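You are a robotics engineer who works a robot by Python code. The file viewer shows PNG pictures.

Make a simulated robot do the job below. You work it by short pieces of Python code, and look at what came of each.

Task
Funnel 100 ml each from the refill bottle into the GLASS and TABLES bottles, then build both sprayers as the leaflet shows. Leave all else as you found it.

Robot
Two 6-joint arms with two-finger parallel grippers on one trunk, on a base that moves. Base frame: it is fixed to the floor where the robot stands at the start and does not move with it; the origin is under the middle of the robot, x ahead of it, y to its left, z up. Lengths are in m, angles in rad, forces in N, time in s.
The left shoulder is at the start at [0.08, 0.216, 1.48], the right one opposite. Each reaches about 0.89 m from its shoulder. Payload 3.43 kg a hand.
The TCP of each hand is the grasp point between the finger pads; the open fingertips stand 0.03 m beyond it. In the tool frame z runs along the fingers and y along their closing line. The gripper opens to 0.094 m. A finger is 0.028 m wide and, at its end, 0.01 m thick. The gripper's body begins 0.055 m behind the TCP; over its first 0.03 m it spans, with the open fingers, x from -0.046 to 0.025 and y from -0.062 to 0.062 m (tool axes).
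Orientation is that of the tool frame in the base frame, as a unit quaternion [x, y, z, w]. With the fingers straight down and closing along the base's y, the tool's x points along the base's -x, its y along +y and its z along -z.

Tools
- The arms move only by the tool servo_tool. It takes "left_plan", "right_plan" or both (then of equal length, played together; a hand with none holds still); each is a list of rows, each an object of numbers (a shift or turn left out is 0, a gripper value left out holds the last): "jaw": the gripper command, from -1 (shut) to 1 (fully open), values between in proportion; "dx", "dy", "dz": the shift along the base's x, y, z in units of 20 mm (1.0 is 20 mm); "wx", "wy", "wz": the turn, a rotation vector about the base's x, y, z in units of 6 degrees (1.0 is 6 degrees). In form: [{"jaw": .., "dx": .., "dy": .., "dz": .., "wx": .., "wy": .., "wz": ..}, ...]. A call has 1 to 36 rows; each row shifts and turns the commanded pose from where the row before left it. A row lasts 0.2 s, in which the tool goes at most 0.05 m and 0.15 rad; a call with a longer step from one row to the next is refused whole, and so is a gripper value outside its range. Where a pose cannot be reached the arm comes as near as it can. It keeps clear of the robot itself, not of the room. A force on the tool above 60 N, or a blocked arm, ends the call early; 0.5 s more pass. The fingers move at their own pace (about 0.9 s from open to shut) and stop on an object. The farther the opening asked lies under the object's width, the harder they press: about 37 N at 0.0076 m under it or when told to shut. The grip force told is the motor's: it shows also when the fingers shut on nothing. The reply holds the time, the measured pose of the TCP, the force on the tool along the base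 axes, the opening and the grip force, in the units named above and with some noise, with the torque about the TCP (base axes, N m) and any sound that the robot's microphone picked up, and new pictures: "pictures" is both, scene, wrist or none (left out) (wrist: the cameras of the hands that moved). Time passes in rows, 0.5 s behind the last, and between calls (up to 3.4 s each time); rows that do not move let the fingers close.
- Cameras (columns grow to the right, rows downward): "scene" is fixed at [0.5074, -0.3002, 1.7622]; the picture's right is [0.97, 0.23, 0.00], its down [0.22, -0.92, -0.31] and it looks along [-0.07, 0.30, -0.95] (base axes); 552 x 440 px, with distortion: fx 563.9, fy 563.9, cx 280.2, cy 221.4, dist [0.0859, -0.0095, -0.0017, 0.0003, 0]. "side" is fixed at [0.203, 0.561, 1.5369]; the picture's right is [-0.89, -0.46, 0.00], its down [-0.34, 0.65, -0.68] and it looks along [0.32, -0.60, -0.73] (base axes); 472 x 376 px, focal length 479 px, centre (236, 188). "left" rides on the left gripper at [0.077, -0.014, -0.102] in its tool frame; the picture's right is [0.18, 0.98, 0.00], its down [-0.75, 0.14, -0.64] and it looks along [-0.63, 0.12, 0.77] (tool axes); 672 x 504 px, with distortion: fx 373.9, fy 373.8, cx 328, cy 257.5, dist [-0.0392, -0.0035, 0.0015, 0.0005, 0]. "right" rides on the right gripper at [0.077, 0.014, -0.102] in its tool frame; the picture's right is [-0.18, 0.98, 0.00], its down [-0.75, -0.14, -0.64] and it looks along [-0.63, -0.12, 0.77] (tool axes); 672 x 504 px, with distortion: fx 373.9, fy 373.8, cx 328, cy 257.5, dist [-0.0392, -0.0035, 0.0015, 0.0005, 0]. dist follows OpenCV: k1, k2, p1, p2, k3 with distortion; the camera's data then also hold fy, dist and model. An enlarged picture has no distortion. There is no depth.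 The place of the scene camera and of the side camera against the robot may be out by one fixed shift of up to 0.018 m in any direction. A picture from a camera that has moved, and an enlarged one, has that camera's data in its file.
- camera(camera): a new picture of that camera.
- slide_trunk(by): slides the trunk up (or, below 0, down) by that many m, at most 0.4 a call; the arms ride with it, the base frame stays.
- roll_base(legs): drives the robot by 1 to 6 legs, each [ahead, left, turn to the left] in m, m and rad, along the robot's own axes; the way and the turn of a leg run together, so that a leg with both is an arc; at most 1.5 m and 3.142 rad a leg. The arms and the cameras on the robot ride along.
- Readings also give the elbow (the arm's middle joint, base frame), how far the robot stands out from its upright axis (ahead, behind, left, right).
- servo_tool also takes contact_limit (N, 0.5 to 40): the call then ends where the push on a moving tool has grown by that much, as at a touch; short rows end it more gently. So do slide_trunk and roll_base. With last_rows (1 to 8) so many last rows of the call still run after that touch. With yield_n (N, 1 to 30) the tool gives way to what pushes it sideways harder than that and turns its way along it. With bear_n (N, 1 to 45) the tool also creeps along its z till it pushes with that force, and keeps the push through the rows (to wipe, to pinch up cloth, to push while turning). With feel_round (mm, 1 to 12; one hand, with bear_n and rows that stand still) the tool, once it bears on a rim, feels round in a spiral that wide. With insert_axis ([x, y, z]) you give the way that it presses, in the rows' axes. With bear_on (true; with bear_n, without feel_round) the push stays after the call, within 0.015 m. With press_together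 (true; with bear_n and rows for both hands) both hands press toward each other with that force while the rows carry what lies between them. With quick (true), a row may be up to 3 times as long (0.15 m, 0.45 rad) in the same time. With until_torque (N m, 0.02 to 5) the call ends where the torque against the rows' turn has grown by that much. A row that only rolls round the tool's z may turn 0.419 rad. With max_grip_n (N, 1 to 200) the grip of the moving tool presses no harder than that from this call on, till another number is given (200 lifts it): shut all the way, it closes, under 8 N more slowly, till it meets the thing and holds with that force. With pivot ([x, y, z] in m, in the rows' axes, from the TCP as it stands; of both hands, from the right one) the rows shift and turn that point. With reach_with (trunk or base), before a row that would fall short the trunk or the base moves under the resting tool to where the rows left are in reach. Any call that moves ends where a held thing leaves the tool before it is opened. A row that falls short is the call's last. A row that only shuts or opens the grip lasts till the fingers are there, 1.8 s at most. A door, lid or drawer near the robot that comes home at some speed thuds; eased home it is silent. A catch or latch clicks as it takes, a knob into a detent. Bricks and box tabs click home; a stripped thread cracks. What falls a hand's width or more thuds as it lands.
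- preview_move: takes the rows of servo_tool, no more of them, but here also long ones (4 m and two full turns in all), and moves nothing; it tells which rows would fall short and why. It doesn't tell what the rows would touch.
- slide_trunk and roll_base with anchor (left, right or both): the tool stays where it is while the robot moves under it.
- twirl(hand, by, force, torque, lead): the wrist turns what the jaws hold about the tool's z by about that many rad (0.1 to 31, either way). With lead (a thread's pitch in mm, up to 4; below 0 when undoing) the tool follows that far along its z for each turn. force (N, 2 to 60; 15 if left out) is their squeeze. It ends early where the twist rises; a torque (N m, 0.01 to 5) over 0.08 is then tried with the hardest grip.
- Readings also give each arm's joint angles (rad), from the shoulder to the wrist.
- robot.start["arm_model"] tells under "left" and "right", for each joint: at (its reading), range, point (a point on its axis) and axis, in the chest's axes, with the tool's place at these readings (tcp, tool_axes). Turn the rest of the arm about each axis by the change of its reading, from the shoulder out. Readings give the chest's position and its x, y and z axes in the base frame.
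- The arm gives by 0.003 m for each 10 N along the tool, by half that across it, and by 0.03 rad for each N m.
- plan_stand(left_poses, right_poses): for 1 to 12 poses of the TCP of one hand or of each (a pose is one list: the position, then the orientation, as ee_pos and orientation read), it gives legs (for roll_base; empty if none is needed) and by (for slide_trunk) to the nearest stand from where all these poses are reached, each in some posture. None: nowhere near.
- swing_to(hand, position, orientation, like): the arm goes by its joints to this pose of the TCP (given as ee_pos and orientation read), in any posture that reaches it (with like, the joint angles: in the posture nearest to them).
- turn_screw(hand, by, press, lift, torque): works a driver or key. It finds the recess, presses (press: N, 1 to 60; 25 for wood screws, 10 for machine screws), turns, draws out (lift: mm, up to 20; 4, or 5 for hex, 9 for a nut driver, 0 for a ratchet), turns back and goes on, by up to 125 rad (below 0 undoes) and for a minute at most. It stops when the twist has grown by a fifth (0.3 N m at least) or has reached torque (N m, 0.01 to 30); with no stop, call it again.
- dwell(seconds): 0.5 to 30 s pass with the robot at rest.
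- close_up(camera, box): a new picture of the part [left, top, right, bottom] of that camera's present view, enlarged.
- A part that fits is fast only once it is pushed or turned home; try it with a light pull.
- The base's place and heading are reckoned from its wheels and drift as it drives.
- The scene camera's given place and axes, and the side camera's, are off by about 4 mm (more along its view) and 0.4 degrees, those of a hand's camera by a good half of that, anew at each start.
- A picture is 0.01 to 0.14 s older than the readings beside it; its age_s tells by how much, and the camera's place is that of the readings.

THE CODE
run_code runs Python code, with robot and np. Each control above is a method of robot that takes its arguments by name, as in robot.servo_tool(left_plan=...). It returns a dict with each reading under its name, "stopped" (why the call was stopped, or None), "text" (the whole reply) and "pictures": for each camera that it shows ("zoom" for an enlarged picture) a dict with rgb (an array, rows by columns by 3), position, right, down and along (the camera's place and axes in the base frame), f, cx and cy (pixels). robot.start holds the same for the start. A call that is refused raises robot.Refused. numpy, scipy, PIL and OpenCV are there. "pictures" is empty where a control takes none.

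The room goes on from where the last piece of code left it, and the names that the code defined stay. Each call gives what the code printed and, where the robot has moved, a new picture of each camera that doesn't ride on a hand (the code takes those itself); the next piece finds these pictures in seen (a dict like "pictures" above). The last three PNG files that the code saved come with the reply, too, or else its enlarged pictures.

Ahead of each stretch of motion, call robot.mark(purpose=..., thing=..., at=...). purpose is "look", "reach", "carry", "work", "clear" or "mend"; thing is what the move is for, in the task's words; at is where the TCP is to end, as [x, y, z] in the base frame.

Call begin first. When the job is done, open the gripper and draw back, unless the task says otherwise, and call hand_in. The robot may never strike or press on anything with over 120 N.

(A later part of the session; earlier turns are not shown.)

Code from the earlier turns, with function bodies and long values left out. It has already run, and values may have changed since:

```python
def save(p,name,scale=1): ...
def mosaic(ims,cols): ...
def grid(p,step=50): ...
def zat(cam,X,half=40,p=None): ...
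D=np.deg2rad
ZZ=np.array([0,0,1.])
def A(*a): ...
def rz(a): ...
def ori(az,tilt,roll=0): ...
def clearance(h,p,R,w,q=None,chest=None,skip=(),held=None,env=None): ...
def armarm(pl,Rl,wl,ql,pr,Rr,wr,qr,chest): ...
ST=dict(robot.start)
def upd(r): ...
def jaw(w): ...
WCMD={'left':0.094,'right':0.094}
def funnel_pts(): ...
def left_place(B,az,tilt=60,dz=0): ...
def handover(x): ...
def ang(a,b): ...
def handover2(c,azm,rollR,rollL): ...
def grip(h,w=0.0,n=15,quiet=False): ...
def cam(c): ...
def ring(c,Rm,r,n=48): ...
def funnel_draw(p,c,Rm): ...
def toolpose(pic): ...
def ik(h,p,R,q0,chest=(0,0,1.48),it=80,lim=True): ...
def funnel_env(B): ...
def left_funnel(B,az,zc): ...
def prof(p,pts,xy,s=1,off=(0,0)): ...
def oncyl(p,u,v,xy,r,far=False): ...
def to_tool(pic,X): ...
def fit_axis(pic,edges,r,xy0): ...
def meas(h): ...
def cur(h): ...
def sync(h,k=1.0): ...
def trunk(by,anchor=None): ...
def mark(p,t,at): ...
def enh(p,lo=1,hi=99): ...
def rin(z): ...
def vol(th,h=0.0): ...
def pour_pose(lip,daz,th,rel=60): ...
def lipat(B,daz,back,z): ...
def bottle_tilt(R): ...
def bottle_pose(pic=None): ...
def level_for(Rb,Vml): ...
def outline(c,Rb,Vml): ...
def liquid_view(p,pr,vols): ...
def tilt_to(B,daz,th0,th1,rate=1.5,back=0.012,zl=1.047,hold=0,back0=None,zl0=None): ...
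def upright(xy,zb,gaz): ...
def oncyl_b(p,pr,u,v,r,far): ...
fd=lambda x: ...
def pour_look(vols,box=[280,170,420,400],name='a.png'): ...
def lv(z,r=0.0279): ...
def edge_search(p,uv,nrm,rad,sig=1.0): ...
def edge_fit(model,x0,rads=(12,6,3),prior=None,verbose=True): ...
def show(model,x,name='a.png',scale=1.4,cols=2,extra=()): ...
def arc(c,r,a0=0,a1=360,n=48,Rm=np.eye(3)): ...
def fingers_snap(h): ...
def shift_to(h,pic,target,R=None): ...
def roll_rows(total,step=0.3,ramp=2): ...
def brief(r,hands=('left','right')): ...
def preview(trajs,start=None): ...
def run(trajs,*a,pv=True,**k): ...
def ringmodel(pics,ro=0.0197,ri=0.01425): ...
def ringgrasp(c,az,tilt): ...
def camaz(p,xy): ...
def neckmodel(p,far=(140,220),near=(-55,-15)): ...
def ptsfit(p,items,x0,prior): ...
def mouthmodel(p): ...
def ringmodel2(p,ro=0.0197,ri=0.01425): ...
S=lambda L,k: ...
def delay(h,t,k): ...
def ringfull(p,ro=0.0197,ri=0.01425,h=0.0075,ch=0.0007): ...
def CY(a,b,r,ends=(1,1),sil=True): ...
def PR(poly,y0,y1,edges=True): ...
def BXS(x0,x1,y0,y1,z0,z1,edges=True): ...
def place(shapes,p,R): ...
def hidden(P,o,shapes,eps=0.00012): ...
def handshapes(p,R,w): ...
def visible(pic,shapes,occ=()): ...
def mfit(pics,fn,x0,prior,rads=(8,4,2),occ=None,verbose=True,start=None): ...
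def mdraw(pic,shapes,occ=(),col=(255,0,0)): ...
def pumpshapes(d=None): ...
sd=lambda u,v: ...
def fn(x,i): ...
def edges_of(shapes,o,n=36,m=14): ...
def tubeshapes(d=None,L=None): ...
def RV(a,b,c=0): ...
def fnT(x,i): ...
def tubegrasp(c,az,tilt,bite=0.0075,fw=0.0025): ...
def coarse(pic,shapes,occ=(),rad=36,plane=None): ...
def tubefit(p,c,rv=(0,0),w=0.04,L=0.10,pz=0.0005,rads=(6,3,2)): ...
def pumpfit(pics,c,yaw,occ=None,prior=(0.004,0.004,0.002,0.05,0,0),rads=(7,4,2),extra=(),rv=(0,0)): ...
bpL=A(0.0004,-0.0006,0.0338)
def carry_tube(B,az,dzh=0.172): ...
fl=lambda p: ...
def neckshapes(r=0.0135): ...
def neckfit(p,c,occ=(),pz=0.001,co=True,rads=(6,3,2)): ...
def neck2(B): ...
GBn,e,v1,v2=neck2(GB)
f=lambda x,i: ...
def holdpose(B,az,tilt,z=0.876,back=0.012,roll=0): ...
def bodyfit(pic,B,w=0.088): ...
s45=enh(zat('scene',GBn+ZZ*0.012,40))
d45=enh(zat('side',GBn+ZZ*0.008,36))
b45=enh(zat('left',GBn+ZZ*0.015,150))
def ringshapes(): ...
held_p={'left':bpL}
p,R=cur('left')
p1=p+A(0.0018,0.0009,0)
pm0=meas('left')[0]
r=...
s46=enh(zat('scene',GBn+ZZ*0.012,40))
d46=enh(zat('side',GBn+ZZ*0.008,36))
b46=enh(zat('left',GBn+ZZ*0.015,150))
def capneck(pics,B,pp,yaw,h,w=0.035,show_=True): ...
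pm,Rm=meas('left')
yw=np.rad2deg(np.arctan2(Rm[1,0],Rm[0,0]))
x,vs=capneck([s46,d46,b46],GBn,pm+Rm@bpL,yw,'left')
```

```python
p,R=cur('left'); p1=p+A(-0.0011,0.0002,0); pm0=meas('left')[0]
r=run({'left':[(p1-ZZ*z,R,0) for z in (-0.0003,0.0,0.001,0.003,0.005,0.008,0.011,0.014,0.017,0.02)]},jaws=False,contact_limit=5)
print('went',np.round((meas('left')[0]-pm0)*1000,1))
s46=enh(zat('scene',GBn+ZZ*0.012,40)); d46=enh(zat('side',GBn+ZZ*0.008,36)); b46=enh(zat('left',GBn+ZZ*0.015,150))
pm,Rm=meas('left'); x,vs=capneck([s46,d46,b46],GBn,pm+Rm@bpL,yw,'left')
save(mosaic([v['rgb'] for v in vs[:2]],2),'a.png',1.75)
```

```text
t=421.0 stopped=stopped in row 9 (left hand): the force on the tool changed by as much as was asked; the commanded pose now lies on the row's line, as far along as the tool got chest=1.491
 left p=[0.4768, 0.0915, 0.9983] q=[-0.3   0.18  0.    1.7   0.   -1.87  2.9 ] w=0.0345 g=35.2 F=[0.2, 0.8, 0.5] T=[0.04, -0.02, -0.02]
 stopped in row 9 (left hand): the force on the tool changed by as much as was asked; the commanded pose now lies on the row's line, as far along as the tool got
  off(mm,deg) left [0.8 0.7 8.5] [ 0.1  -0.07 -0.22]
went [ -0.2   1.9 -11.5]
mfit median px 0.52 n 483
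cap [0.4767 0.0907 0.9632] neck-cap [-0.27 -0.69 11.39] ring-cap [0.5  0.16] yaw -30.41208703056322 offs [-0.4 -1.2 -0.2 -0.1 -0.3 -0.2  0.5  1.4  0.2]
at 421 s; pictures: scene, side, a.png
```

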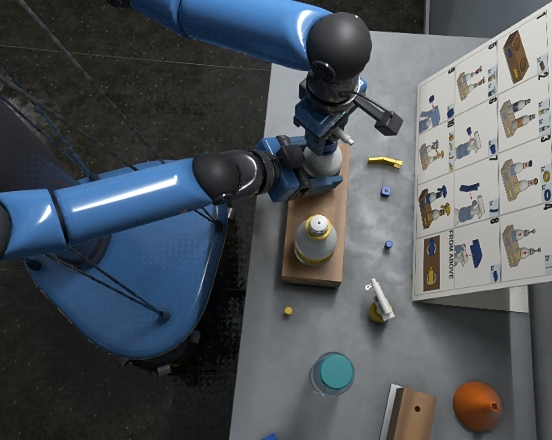

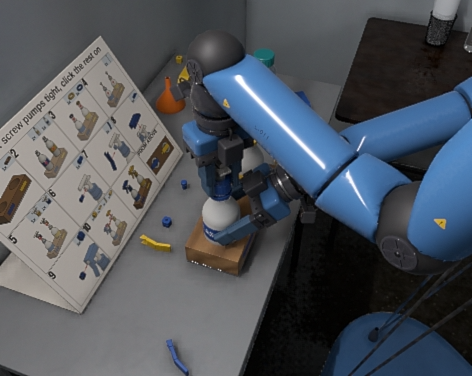

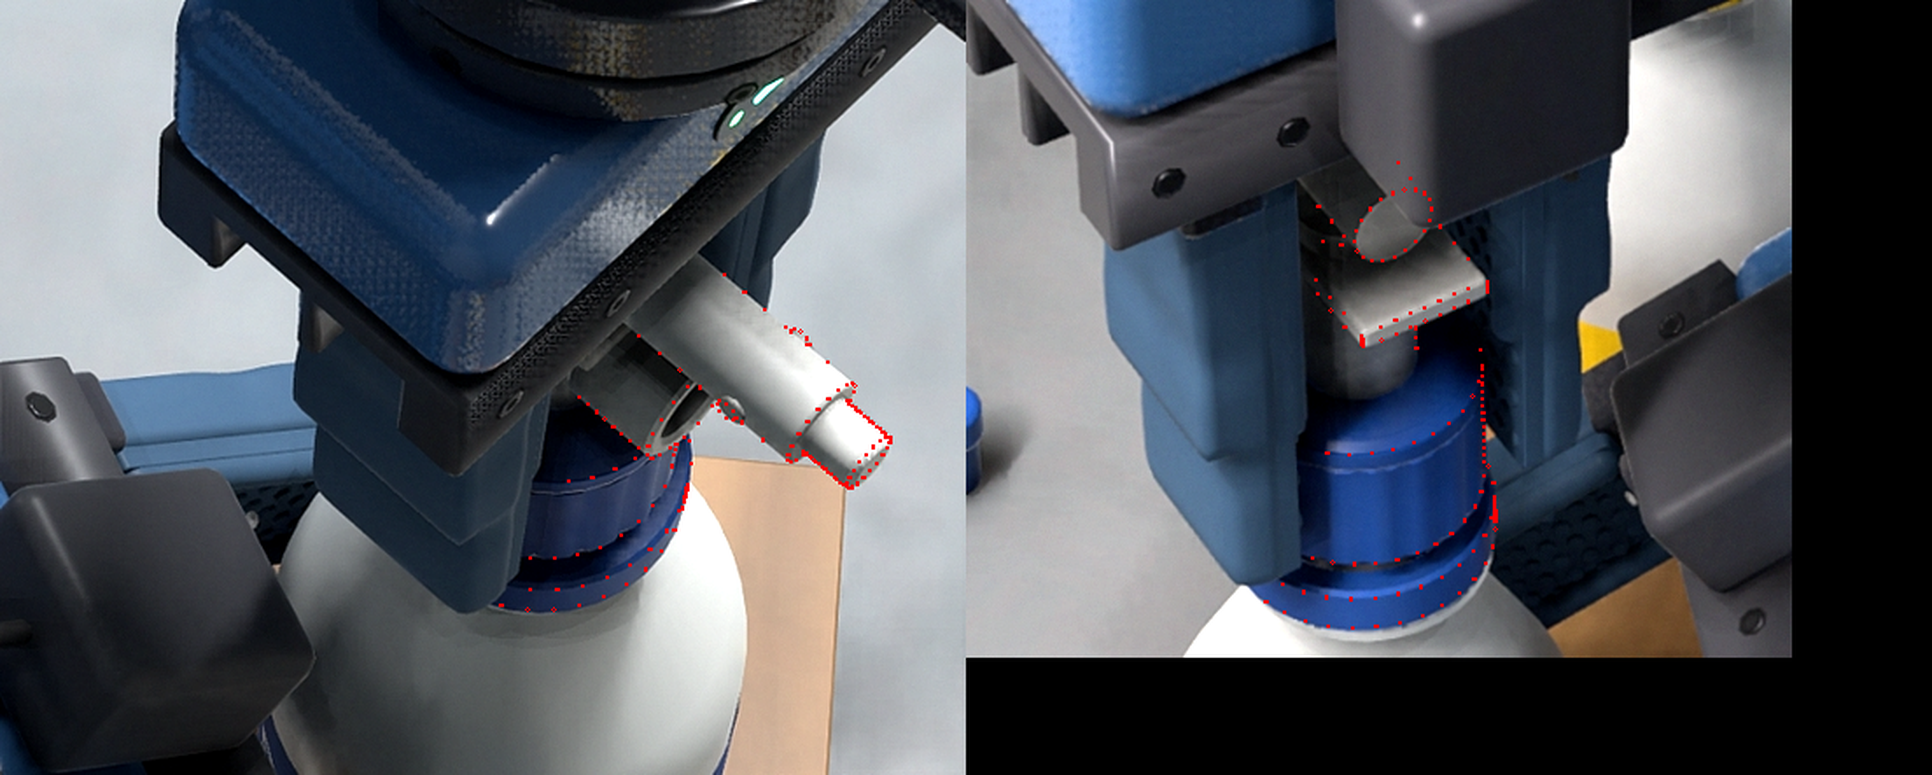

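```python
pm0=meas('left')[0]; mark('work','blue pump',pm0-ZZ*0.004)
r=upd(robot.servo_tool(left_plan=roll_rows(-5.78,0.28),bear_n=6,until_torque=0.3)); brief(r); sync('left')
print('went',np.round((meas('left')[0]-pm0)*1000,1)); Rm=meas('left')[1]; print('yaw',np.rad2deg(np.arctan2(Rm[1,0],Rm[0,0])))
s47=enh(zat('scene',GBn+ZZ*0.012,40)); d47=enh(zat('side',GBn+ZZ*0.008,36)); pr=cam('right')
save(mosaic([s47['rgb'],d47['rgb'],pr['rgb']],3),'a.png',0.98)
```

```text
t=425.8 stopped=None chest=1.493
 left p=[0.4756, 0.0899, 0.9952] q=[-0.31  0.18  0.    1.69 -0.   -1.87 -2.87] w=0.0345 g=36.1 F=[-0.7, 0.4, 4.3] T=[0.02, 0.06, 0.04]
 right p=[0.4674, 0.0842, 0.8888] q=[-0.65 -0.04  0.    1.31  0.04 -0.28 -0.04] w=0.0681 g=37.2 F=[0.6, -0.5, 0.2] T=[-0.03, 0.02, -0.02]
went [-1.2 -1.6 -3.1]
yaw -2.17743555371428
at 426 s; pictures: scene, side, a.png
```

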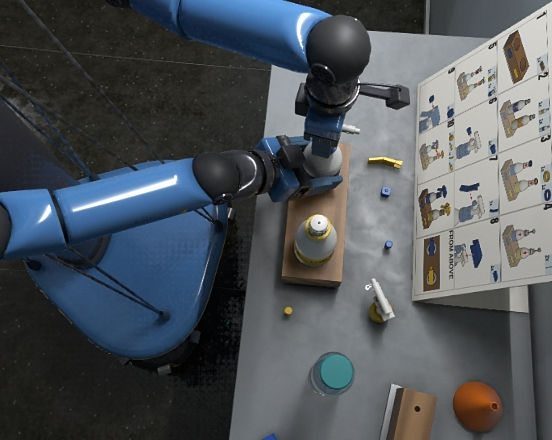

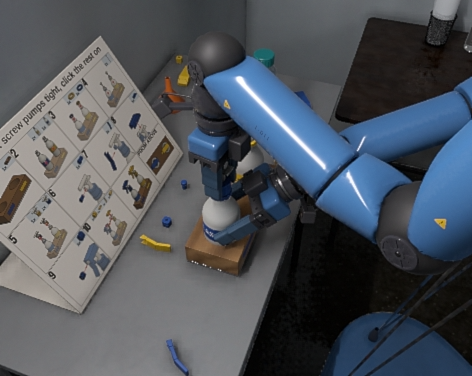

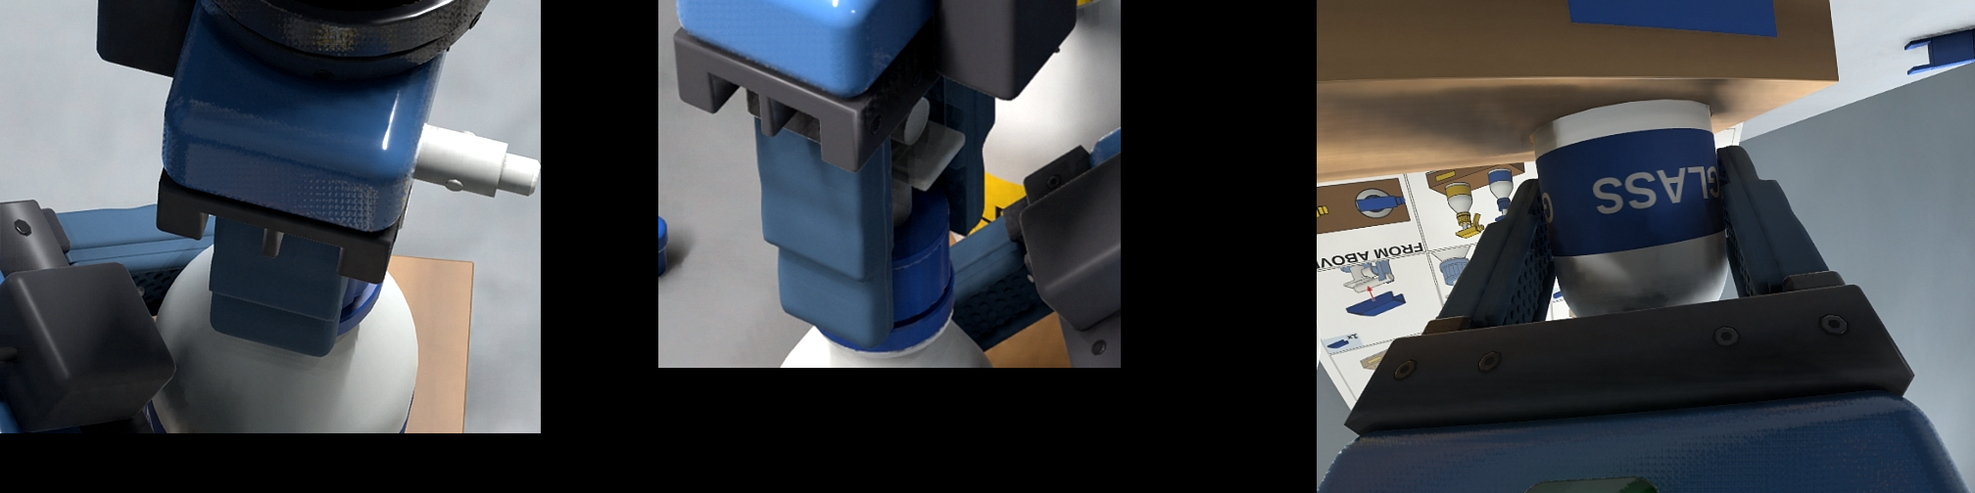

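```python
b47=enh(zat('left',GBn+ZZ*0.015,150)); pm,Rm=meas('left'); yw=np.rad2deg(np.arctan2(Rm[1,0],Rm[0,0]))
x,vs=capneck([s47,d47,b47],GBn,pm+Rm@bpL,yw,'left')
save(mosaic([v['rgb'] for v in vs[1:]],2),'a.png',1.45); print(to_tool(b47,x[:3]+x[15:18]))
```

```text
mfit median px 0.51 n 381
cap [0.4762 0.0907 0.9601] neck-cap [ 0.22 -0.63 14.57] ring-cap [0.81 0.49] yaw -1.404045107384521 offs [ 0.1 -1.  -0.5  0.  -0.1  0.4 -0.   1.4  0.5]
[ 0.0005 -0.0003  0.0337]
at 426 s; pictures: a.png
```

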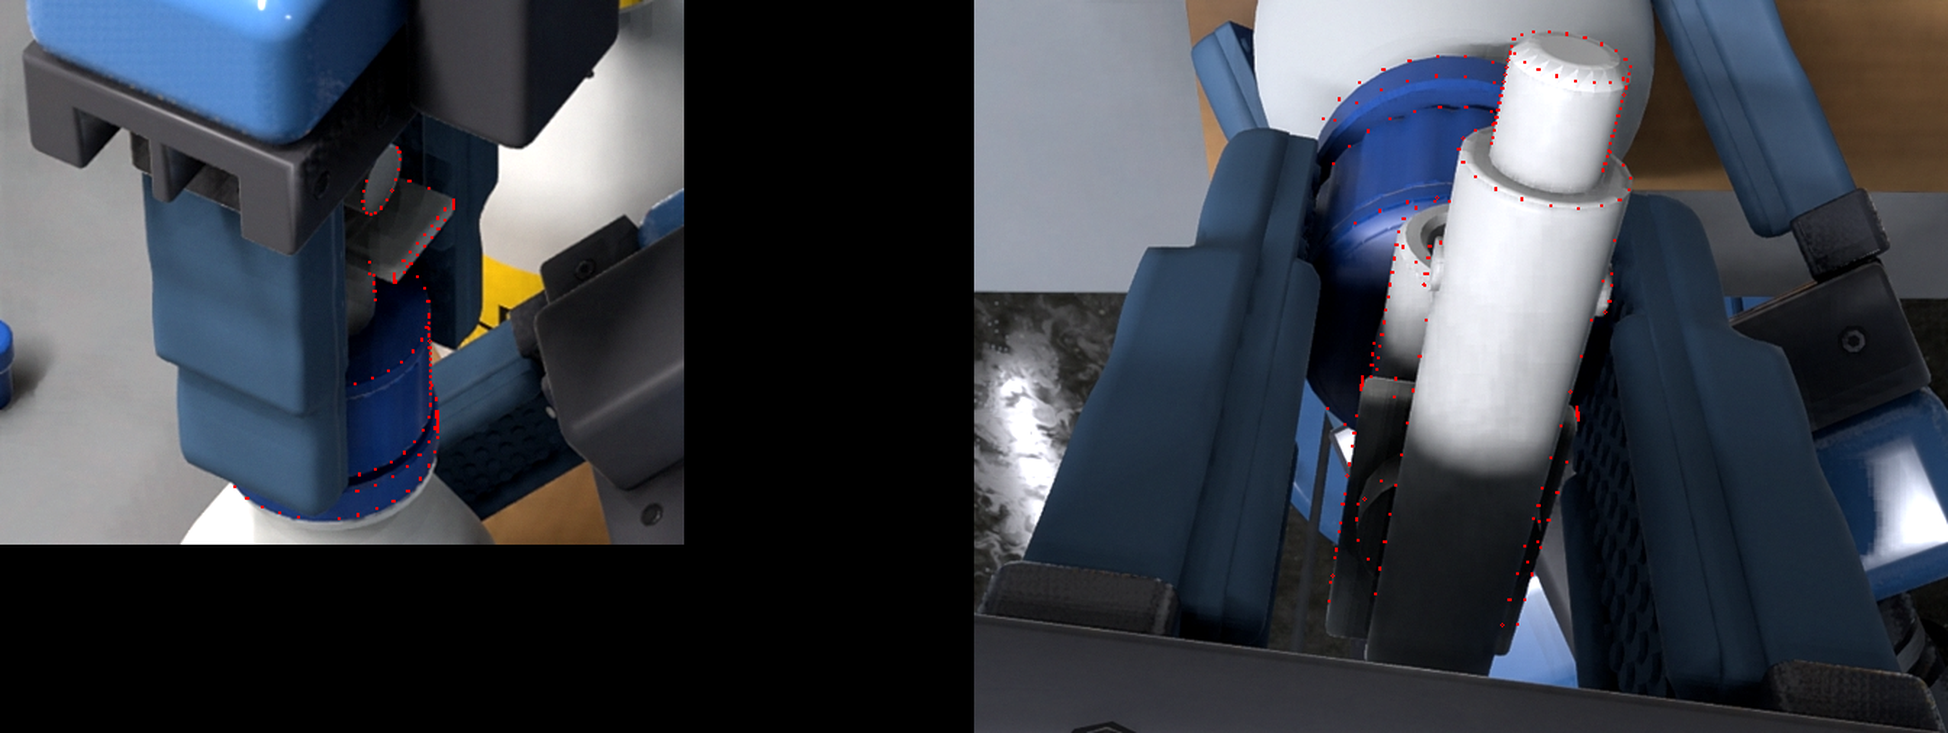

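```python
def regrip_check(h,g,off,ang):
    p,R=meas(h); po,Ro=meas(g); out=[]
    q=np.array(ST[h+'_joint angles']); qo=np.array(ST[g+'_joint angles']); ch=A(*ST['chest position'])
    for a in np.linspace(0,np.rad2deg(ang),25):
        Ra=rz(a)@R; q,e=ik(h,p+off,Ra,q,ch)
        args=[(p+off,Ra,0.094,q),(po,Ro,ST[g+'_width'],qo)]
        if h=='right': args=args[::-1]
        out.append((armarm(*args[0],*args[1],ch),clearance(h,p+off,Ra,0.094,q,ch)[0],round(e,4)))
    print(min(o[0] for o in out),min(o[1] for o in out),max(o[2] for o in out),np.round(q,2))
hd=rz(-7)@A(1,0,0)
regrip_check('left','right',hd*0.014+ZZ*0.015,5.8)
print(ST["left joints allow a turn about the tool's z of"])
```

```text
(0.0093, 'leftfinger', 'rightmotor') (0.0191, 'Gneck', 'finger') 0.0 [-0.3   0.22  0.    1.68 -0.   -1.89  2.92]
[0.0, -5.76]
at 426 s; pictures: none, as the robot has not moved
```

```python
for a in (-0.05,-0.09,-0.12): print(a,robot.preview_move(left_plan=[{'wz':a/D(6)}])['text'][:200])
for a in (5.75,5.80,5.84): print(a,robot.preview_move(left_plan=[{'dx':0.7,'dz':0.75}]+roll_rows(a,0.4))['text'][:200])
for a in (5.75,5.80,5.84): print(a,robot.preview_move(left_plan=roll_rows(a,0.4))['text'][:200])
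```

```text
-0.05 every row is in reach
-0.09 every row is in reach
-0.12 every row is in reach
5.75 every row is in reach
5.8 every row is in reach
5.84 every row is in reach
5.75 every row is in reach
5.8 every row is in reach
5.84 every row is in reach
at 426 s; pictures: scene, side
```

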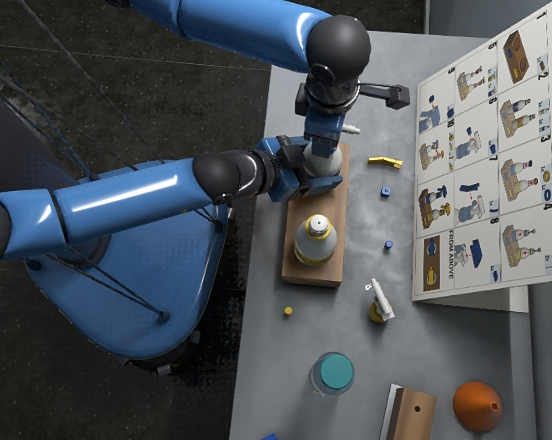

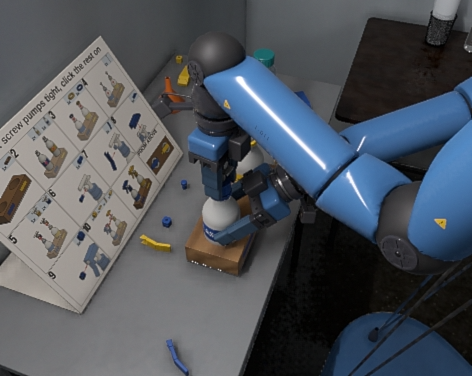

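```python
def regrip(h,hd,pre,back,dz_un=0.002,w_mid=None):
    s=(hd*0.014+ZZ*0.015)/0.02; rows=[]
    if pre: rows.append({'wz':pre/D(6)})
    rows+=[{'jaw':1.0,'dz':dz_un/0.02}]+[{'dx':s[0]*k,'dy':s[1]*k,'dz':s[2]*k} for k in (0.0,0.0,0.4,0.6)]
    rows+=roll_rows(back,0.4)
    rows+=[{'dx':-s[0]*k,'dy':-s[1]*k,'dz':-s[2]*k} for k in (0.5,0.4,0.1)]
    return rows
rows=regrip('left',hd,-0.10,5.94)
print(robot.preview_move(left_plan=rows)['text'],len(rows))
r=upd(robot.servo_tool(left_plan=rows)); brief(r,['left']); sync('left'); WCMD['left']=0.094
b48=enh(zat('left',GBn+ZZ*0.015,170)); p,R=toolpose(b48)
xp,v=pumpfit([b48],p+R@bpL,-7,occ=[handshapes(p,R,0.094)]); print(np.round(xp[:3],4),np.rad2deg(xp[3]),np.round(to_tool(b48,xp[:3]),4),np.rad2deg(np.arctan2(R[1,0],R[0,0])))
save(v[0],'a.png',1.4)
```

```text
every row is in reach 25
t=431.0 stopped=None chest=1.493
 left p=[0.4778, 0.0903, 0.9993] q=[-0.3   0.18  0.    1.7   0.01 -1.87  2.97] w=0.0937 g=0.0 F=[6.3, -1.7, 8.4] T=[-0.46, 0.11, 0.36]
mfit median px 0.59 n 176
[0.4743 0.0901 0.9641] -6.925553144302023 [-0.0032  0.0011  0.035 ] -27.19096506468907
at 431 s; pictures: scene, side, a.png
```

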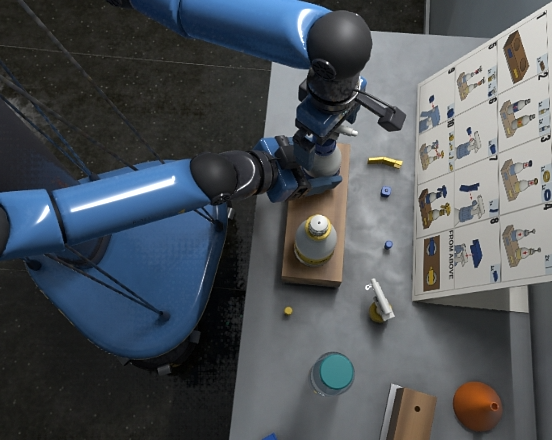

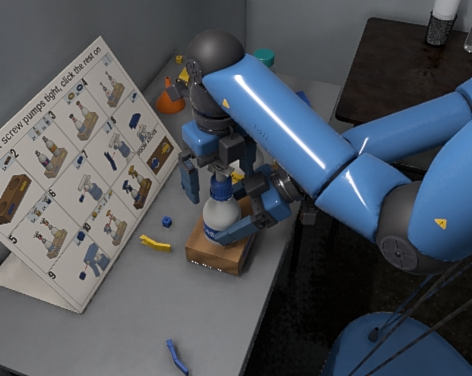

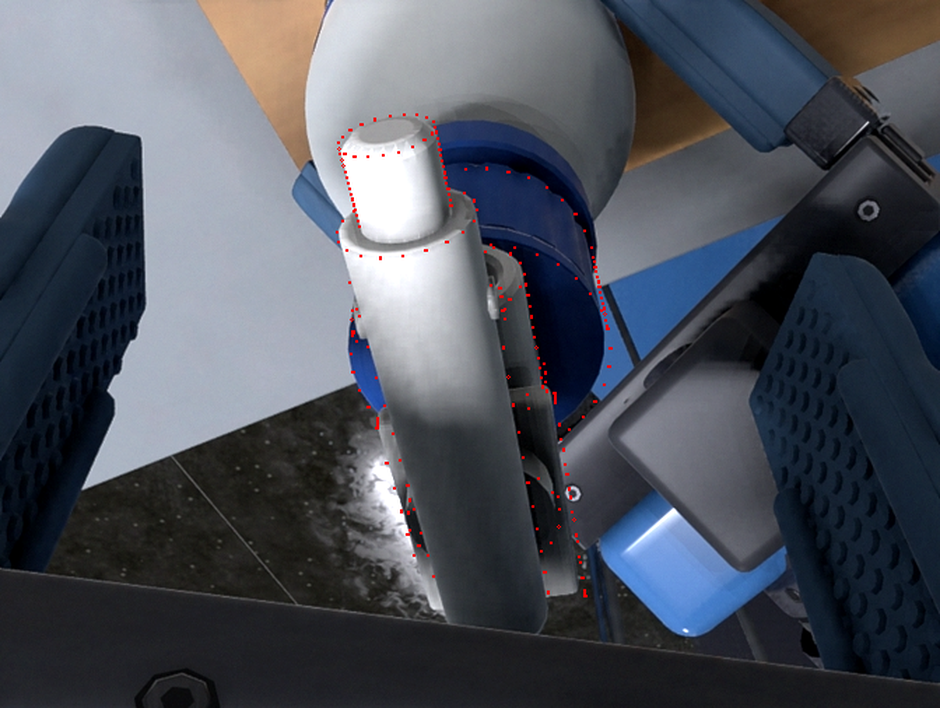

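```python
mark('mend','blue pump',pm0-ZZ*0.003)
r=upd(robot.servo_tool(left_plan=[{'dz':0.2,'jaw':jaw(0.05)},{},{},{},{'dz':-0.1},{'dz':-0.1},{}])); brief(r); sync('left'); WCMD['left']=0.05
b48=enh(zat('left',GBn+ZZ*0.015,170)); p,R=toolpose(b48)
xp,v=pumpfit([b48],p+R@bpL,-7,occ=[handshapes(p,R,0.05)]); print(np.round(xp[:3],4),np.rad2deg(xp[3]),np.round(to_tool(b48,xp[:3]),4),np.rad2deg(np.arctan2(R[1,0],R[0,0])))
save(v[0],'a.png',1.4)
```

```text
t=432.4 stopped=None chest=1.493
 left p=[0.4746, 0.0905, 0.9955] q=[-0.31  0.17  0.    1.7  -0.   -1.86  2.96] w=0.0497 g=0.0 F=[0.1, -0.4, 0.1] T=[0.01, -0.05, 0.03]
 right p=[0.4673, 0.084, 0.8893] q=[-0.65 -0.04  0.    1.31  0.03 -0.28 -0.04] w=0.0681 g=37.0 F=[-0.6, -1.5, 0.7] T=[0.02, -0.04, 0.0]
mfit median px 0.56 n 213
[0.4763 0.0917 0.9604] -6.718901300707815 [ 0.0007 -0.001   0.0338] -27.74493001145247
at 432 s; pictures: scene, side, a.png
```

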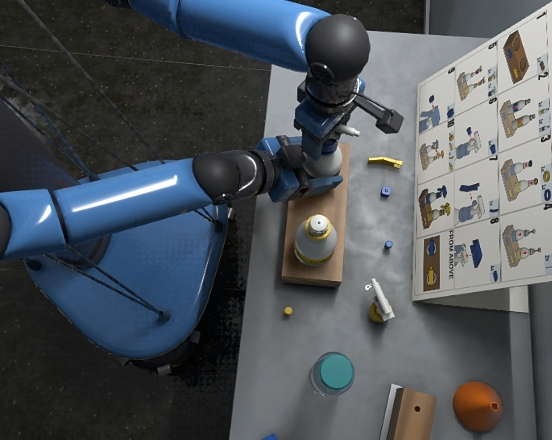

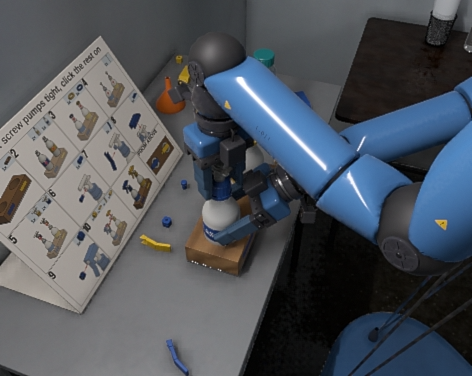

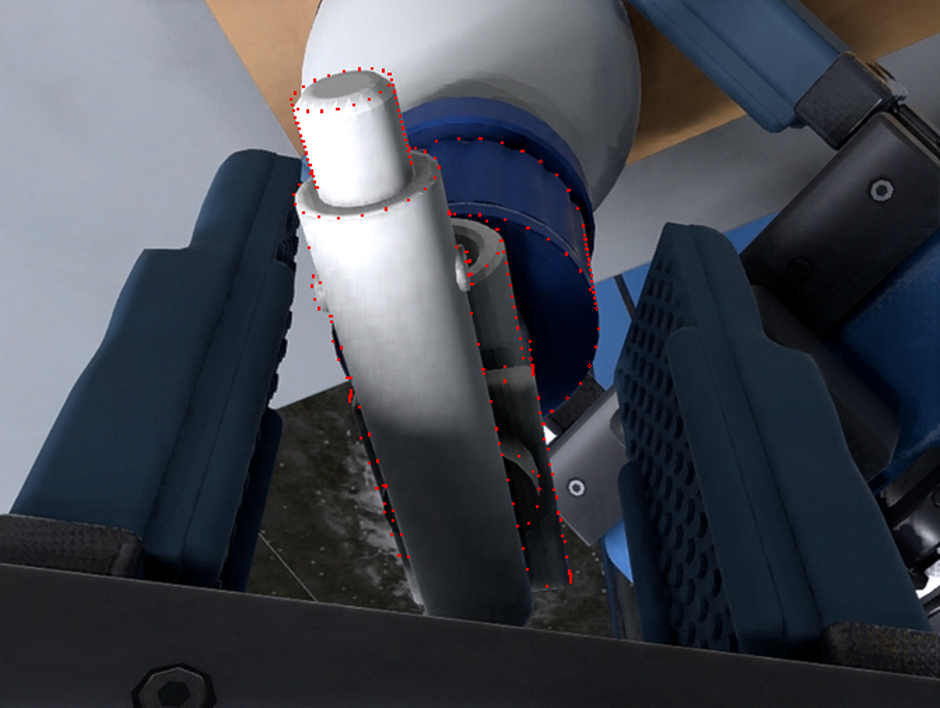

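```python
mark('work','blue pump',meas('left')[0]-ZZ*0.002)
grip('left',0.0,200)
pm0,Rm0=meas('left'); q0=ST['left_joint angles'][6]
r=upd(robot.servo_tool(left_plan=roll_rows(-5.8,0.22),bear_n=5,until_torque=0.35)); brief(r); sync('left')
print('went',np.round((meas('left')[0]-pm0)*1000,1),'rolled',ST['left_joint angles'][6]-q0); Rm=meas('left')[1]; print('hand yaw',np.rad2deg(np.arctan2(Rm[1,0],Rm[0,0])))
s47=enh(zat('scene',GBn+ZZ*0.012,50)); d47=enh(zat('side',GBn+ZZ*0.008,42)); pr=cam('right'); b49=enh(zat('left',GBn+ZZ*0.015,170))
save(mosaic([s47['rgb'],d47['rgb'],pr['rgb'],b49['rgb']],2),'a.png',1.2)
```

```text
t=433.6 stopped=None chest=1.493
 left p=[0.4749, 0.0909, 0.9953] q=[-0.3   0.17  0.    1.7  -0.   -1.86  2.96] w=0.0344 g=36.6 F=[1.0, 0.6, 0.9] mean=[0.58, 0.43, 0.23] T=[0.02, 0.03, 0.01]
t=436.3 stopped=stopped in row 12 (left hand): the torque grew by the amount asked; the commanded pose is now the measured one chest=1.492
 left p=[0.4787, 0.091, 0.9943] q=[-0.3   0.18  0.    1.68 -0.   -1.86  0.97] w=0.0344 g=36.8 F=[1.1, 4.3, 0.3] T=[0.11, 0.05, -0.27]
 right p=[0.4637, 0.0815, 0.8894] q=[-0.66 -0.04  0.    1.32  0.01 -0.28 -0.01] w=0.0660 g=29.1 F=[-2.6, -4.6, 2.1] T=[0.14, 0.04, 0.28]
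 stopped in row 12 (left hand): the torque grew by the amount asked; the commanded pose is now the measured one
went [ 3.8  0.1 -1. ] rolled -1.992
hand yaw -141.57134064254825
at 436 s; pictures: scene, side, a.png
```

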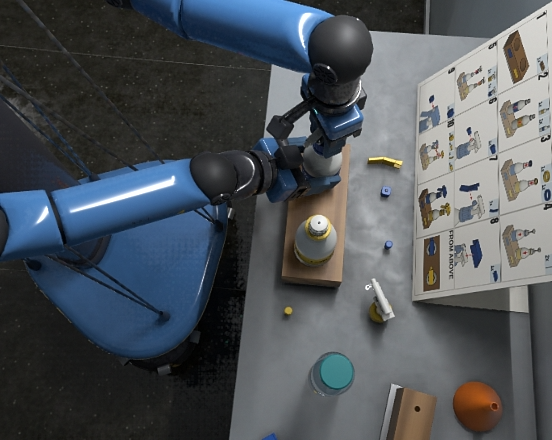

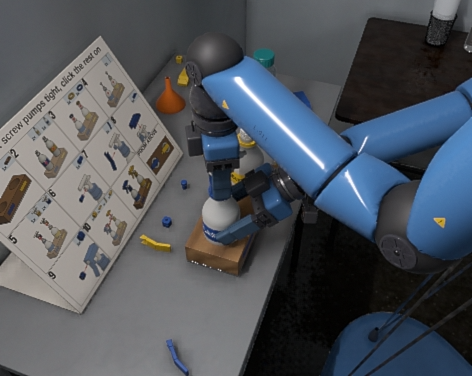

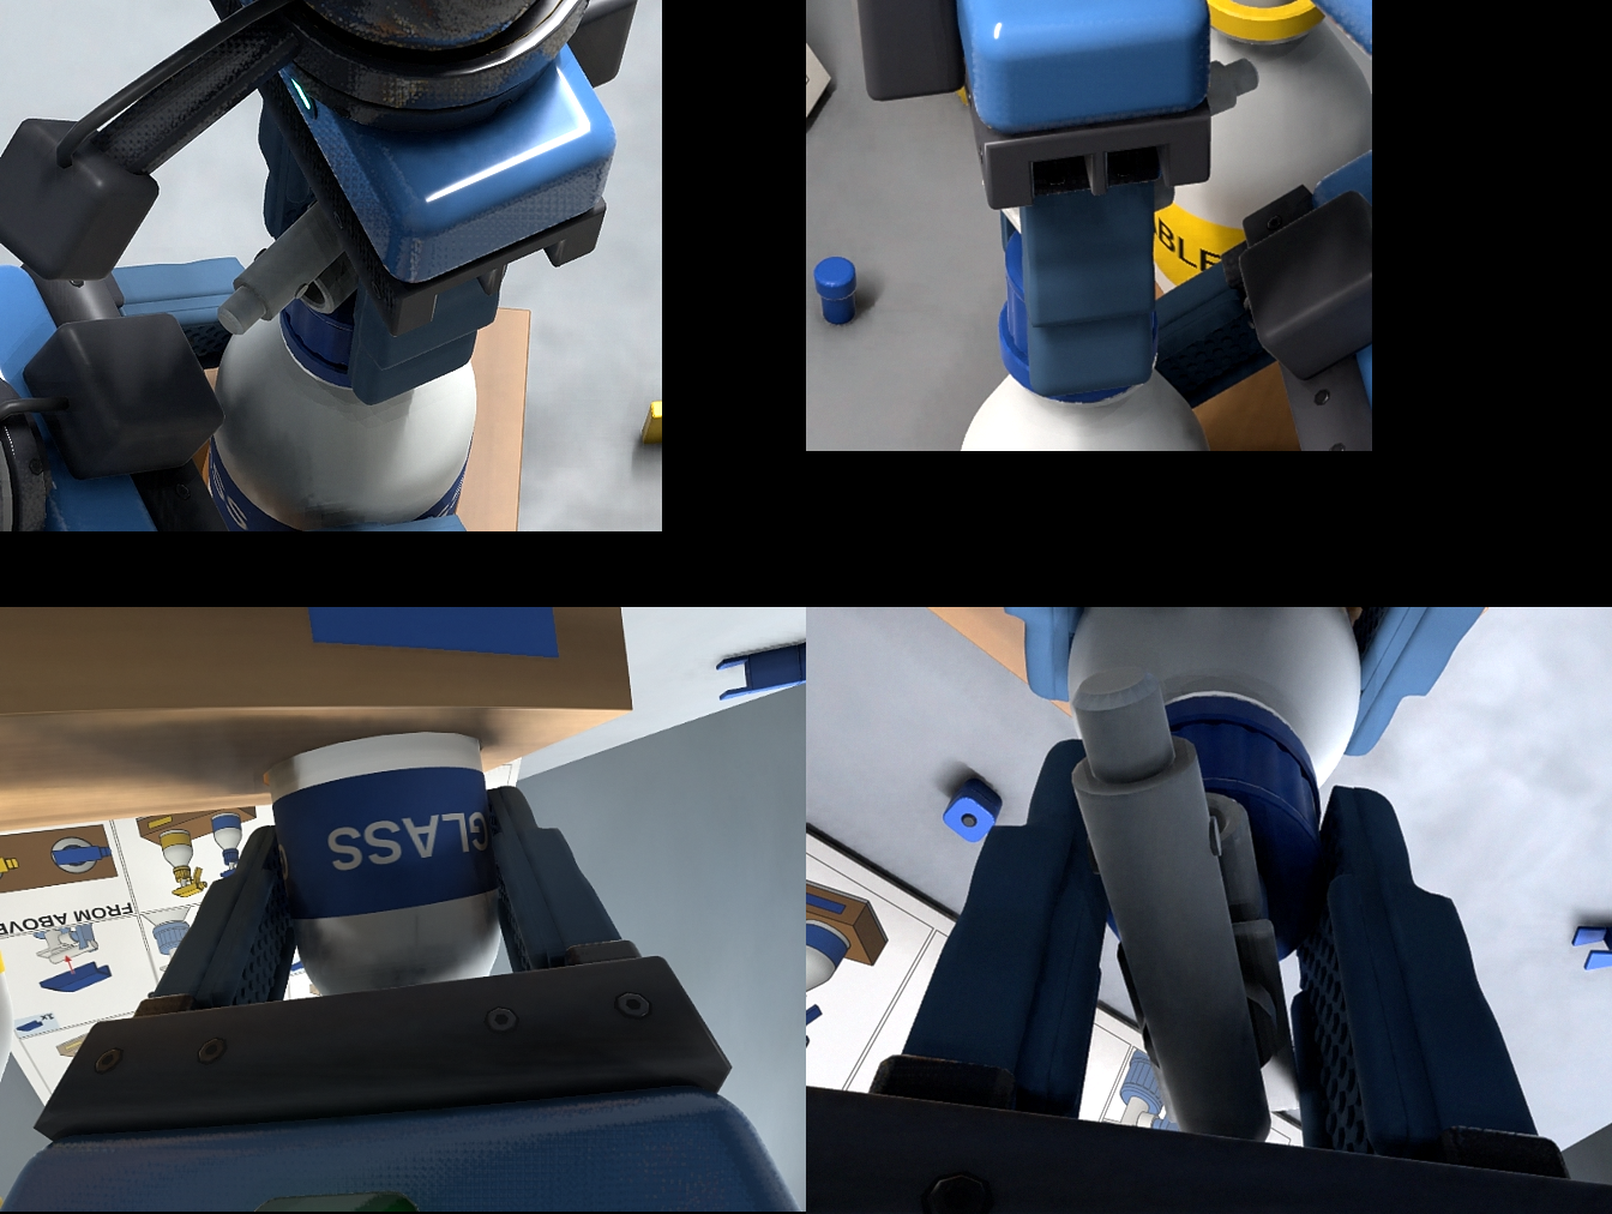

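```python
mark('mend','GLASS bottle',meas('right')[0])
r=upd(robot.servo_tool(right_plan=[{'jaw':jaw(0.076)}],max_grip_n=200)); brief(r); sync('right'); sync('left')
pr=cam('right'); xb,v=bodyfit(enh(pr),GBn,0.076); t=to_tool(pr,A(xb[0],xb[1],0.88)); print(xb,t)
p,R=toolpose(pr); ax=A(xb[0],xb[1],0)
# where the bottle axis crosses the tool's z line
s=((ax-p)[:2]@R[:2,2])/(R[:2,2]@R[:2,2]); print('axis crosses tool z at',s,'height',(p+s*R[:,2])[2])
```

```text
t=437.9 stopped=None chest=1.492
 left p=[0.4787, 0.0908, 0.9942] q=[-0.3   0.18  0.    1.68  0.   -1.86  0.98] w=0.0344 g=36.3 F=[1.2, 0.3, -0.3] mean=[-0.35, 1.2, 0.61] T=[0.04, 0.08, 0.01]
 right p=[0.4636, 0.0817, 0.8891] q=[-0.65 -0.04  0.    1.32  0.02 -0.28 -0.02] w=0.0760 g=0.0 F=[0.6, -0.2, 0.2] mean=[0.2, -0.7, 0.09] T=[-0.04, 0.01, 0.0]
mfit median px 0.65 n 23
[0.4745 0.0881 0.0337] [0.0031 0.001  0.0148]
axis crosses tool z at 0.012797986147718928 height 0.8836435051607928
at 438 s; pictures: scene, side
```

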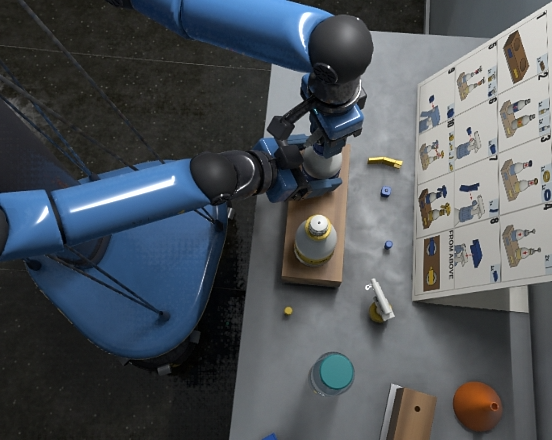

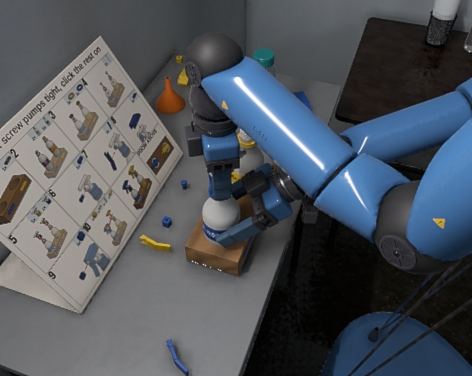

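```python
p,R=cur('right'); hz=rz(38)@A(1,0,0); p1=p-hz*0.0035-ZZ*0.001+R[:,1]*0.001
pl_,Rl_=cur('left')
r=run({'right':[(p1,R,0.076)]*2+[(p1,R,0.0)]*5,'left':[(pl_+A(-0.0015,-0.0003,0),Rl_,0.0)]*7},free=False)
mark('work','blue pump',meas('left')[0])
pa=cam('right'); la=enh(zat('left',GBn+ZZ*0.015,170)); q0=ST['left_joint angles'][6]
r=upd(robot.servo_tool(left_plan=[{'wz':-0.5}]*14,until_torque=0.55)); brief(r); sync('left'); sync('right')
print('rolled',ST['left_joint angles'][6]-q0)
pb=cam('right'); lb=enh(zat('left',GBn+ZZ*0.015,170))
save(mosaic([pa['rgb'],pb['rgb'],la['rgb'],lb['rgb']],2),'a.png',1.2)
```

```text
t=440.0 stopped=None chest=1.492
 right p=[0.4643, 0.0804, 0.8884] q=[-0.66 -0.04  0.    1.32 -0.01 -0.28  0.02] w=0.0661 g=36.7 F=[-1.2, 0.3, 1.1] mean=[-0.09, 0.04, 0.6] T=[-0.05, 0.03, -0.03]
 left p=[0.4764, 0.0906, 0.9938] q=[-0.3   0.18  0.    1.69  0.   -1.86  0.99] w=0.0344 g=36.3 F=[1.0, 0.5, 2.2] mean=[0.69, 0.27, 0.94] T=[0.0, -0.07, 0.01]
  off(mm,deg) right [4.1 0.1 0.3] [ 0.03 -0.04 -0.53]
  off(mm,deg) left [-0.8  0.1 -0.4] [-0.03 -0.25 -0.04]
t=440.9 stopped=stopped in row 3 (left hand): the torque grew by the amount asked; the commanded pose is now the measured one chest=1.492
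 left p=[0.4765, 0.0905, 0.9937] q=[-0.3   0.18  0.    1.69  0.   -1.86  0.94] w=0.0344 g=36.5 F=[-1.2, 2.1, 1.8] T=[0.1, 0.11, -0.3]
 right p=[0.4632, 0.0808, 0.8882] q=[-0.66 -0.05  0.    1.32 -0.04 -0.28  0.05] w=0.0657 g=36.4 F=[0.1, -1.2, 1.2] T=[0.17, 0.09, 0.25]
 stopped in row 3 (left hand): the torque grew by the amount asked; the commanded pose is now the measured one
rolled -0.04200000000000004
at 441 s; pictures: scene, side, a.png
```

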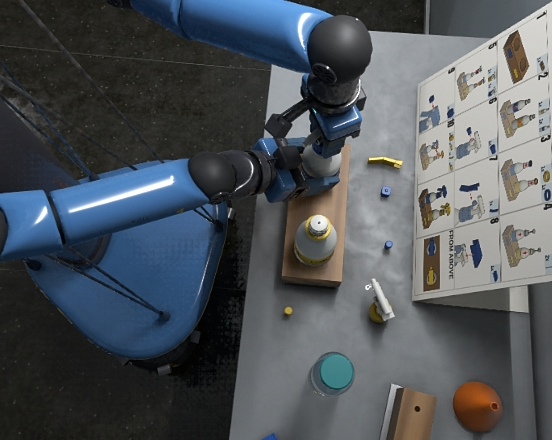

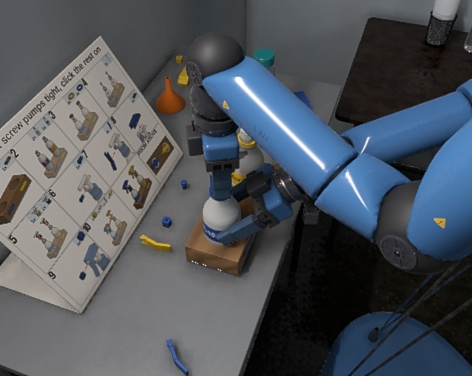

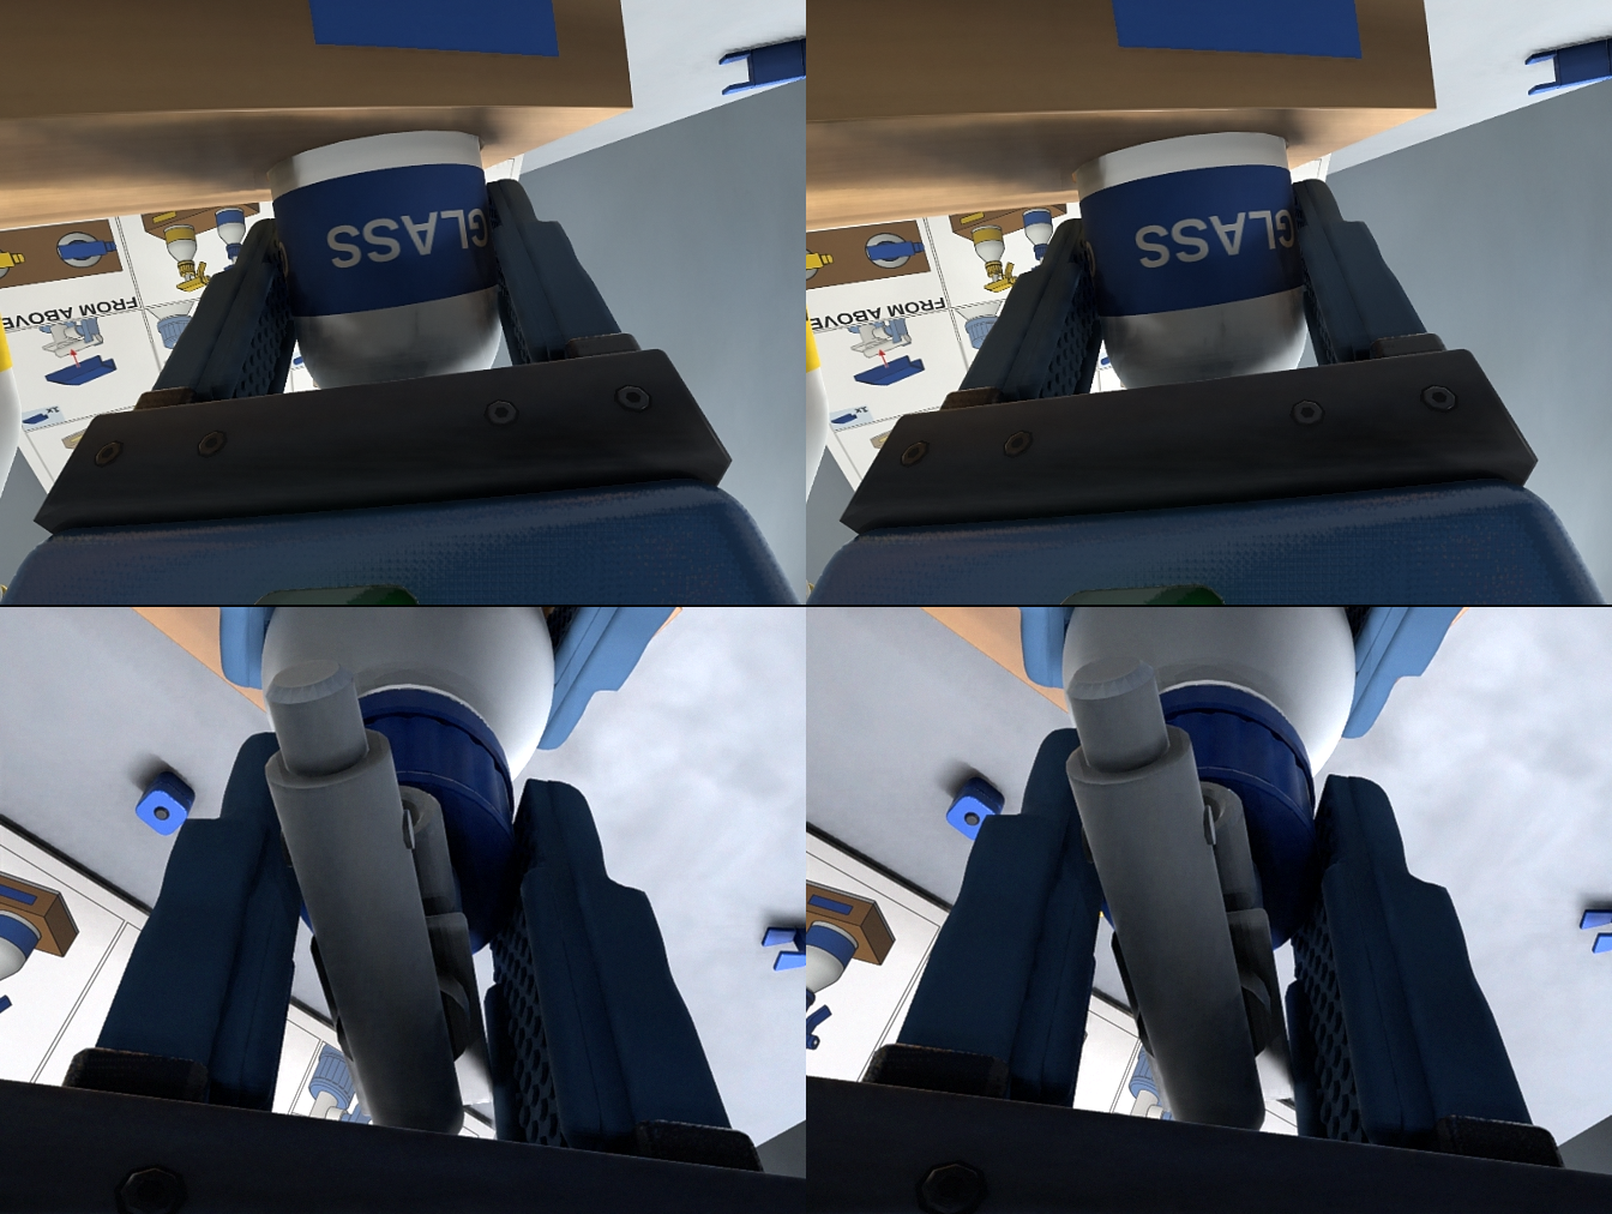

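```python
sy=enh(zat('scene',A(0.61,-0.11,0.835),40)); dy_=enh(zat('side',A(0.61,-0.11,0.835),32))
xa,v1=pumpfit([sy],A(0.617,-0.124,0.80),112,prior=(0.004,0.004,0.0003,0.1,0,0),rads=(10,6,3,2)); xb,v2=pumpfit([dy_],A(0.617,-0.124,0.80),112,prior=(0.004,0.004,0.0003,0.1,0,0),rads=(10,6,3,2))
print(xa,xb); save(mosaic([v1[0]['rgb'],v2[0]['rgb']],2),'a.png',1.6)
YP=A(xa[0],xa[1],0.80); YPyaw=np.rad2deg(xa[3]); TBn=A(0.4959,-0.0481,0.9745)
for ch in (1.49,1.475,1.46,1.44,1.42):
    q,e=ik('right',YP+ZZ*0.0345,ori(YPyaw,0),A(-0.15,0.7,0,0.7,0,-1.2,-1.7),(0,0,ch)); q2,e2=ik('right',TBn+ZZ*0.044,ori(188,0),A(-0.4,0.3,0,1.6,0,-1.9,-2.8),(0,0,ch))
    print(ch,np.round(q,2),round(e,4),np.round(q2,2),round(e2,4))
```

```text
mfit median px 0.59 n 197
mfit median px 0.57 n 144
[ 0.6238 -0.1294  0.7996  1.96    0.      0.    ] [ 0.6267 -0.1199  0.8026  1.9322  0.      0.    ]
1.49 [-0.16  0.76  0.    0.25  0.   -0.97 -1.8 ] 0.0247 [-0.38  0.28  0.    1.63  0.   -1.91 -2.9 ] 0.0
1.475 [-0.16  0.78  0.    0.25  0.   -1.01 -1.8 ] 0.0163 [-0.38  0.29  0.    1.66  0.   -1.95 -2.9 ] 0.0
1.46 [-0.16  0.8   0.    0.25  0.   -1.04 -1.8 ] 0.0081 [-0.38  0.31  0.    1.69  0.   -2.   -2.9 ] 0.0
1.44 [-0.16  0.75  0.    0.4   0.   -1.16 -1.8 ] 0.0 [-0.38  0.31  0.    1.72  0.   -2.01 -2.9 ] 0.012
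1.42 [-0.16  0.67  0.    0.63  0.   -1.3  -1.8 ] 0.0 [-0.38  0.32  0.    1.75  0.   -2.01 -2.9 ] 0.0262
at 441 s; pictures: a.png
```

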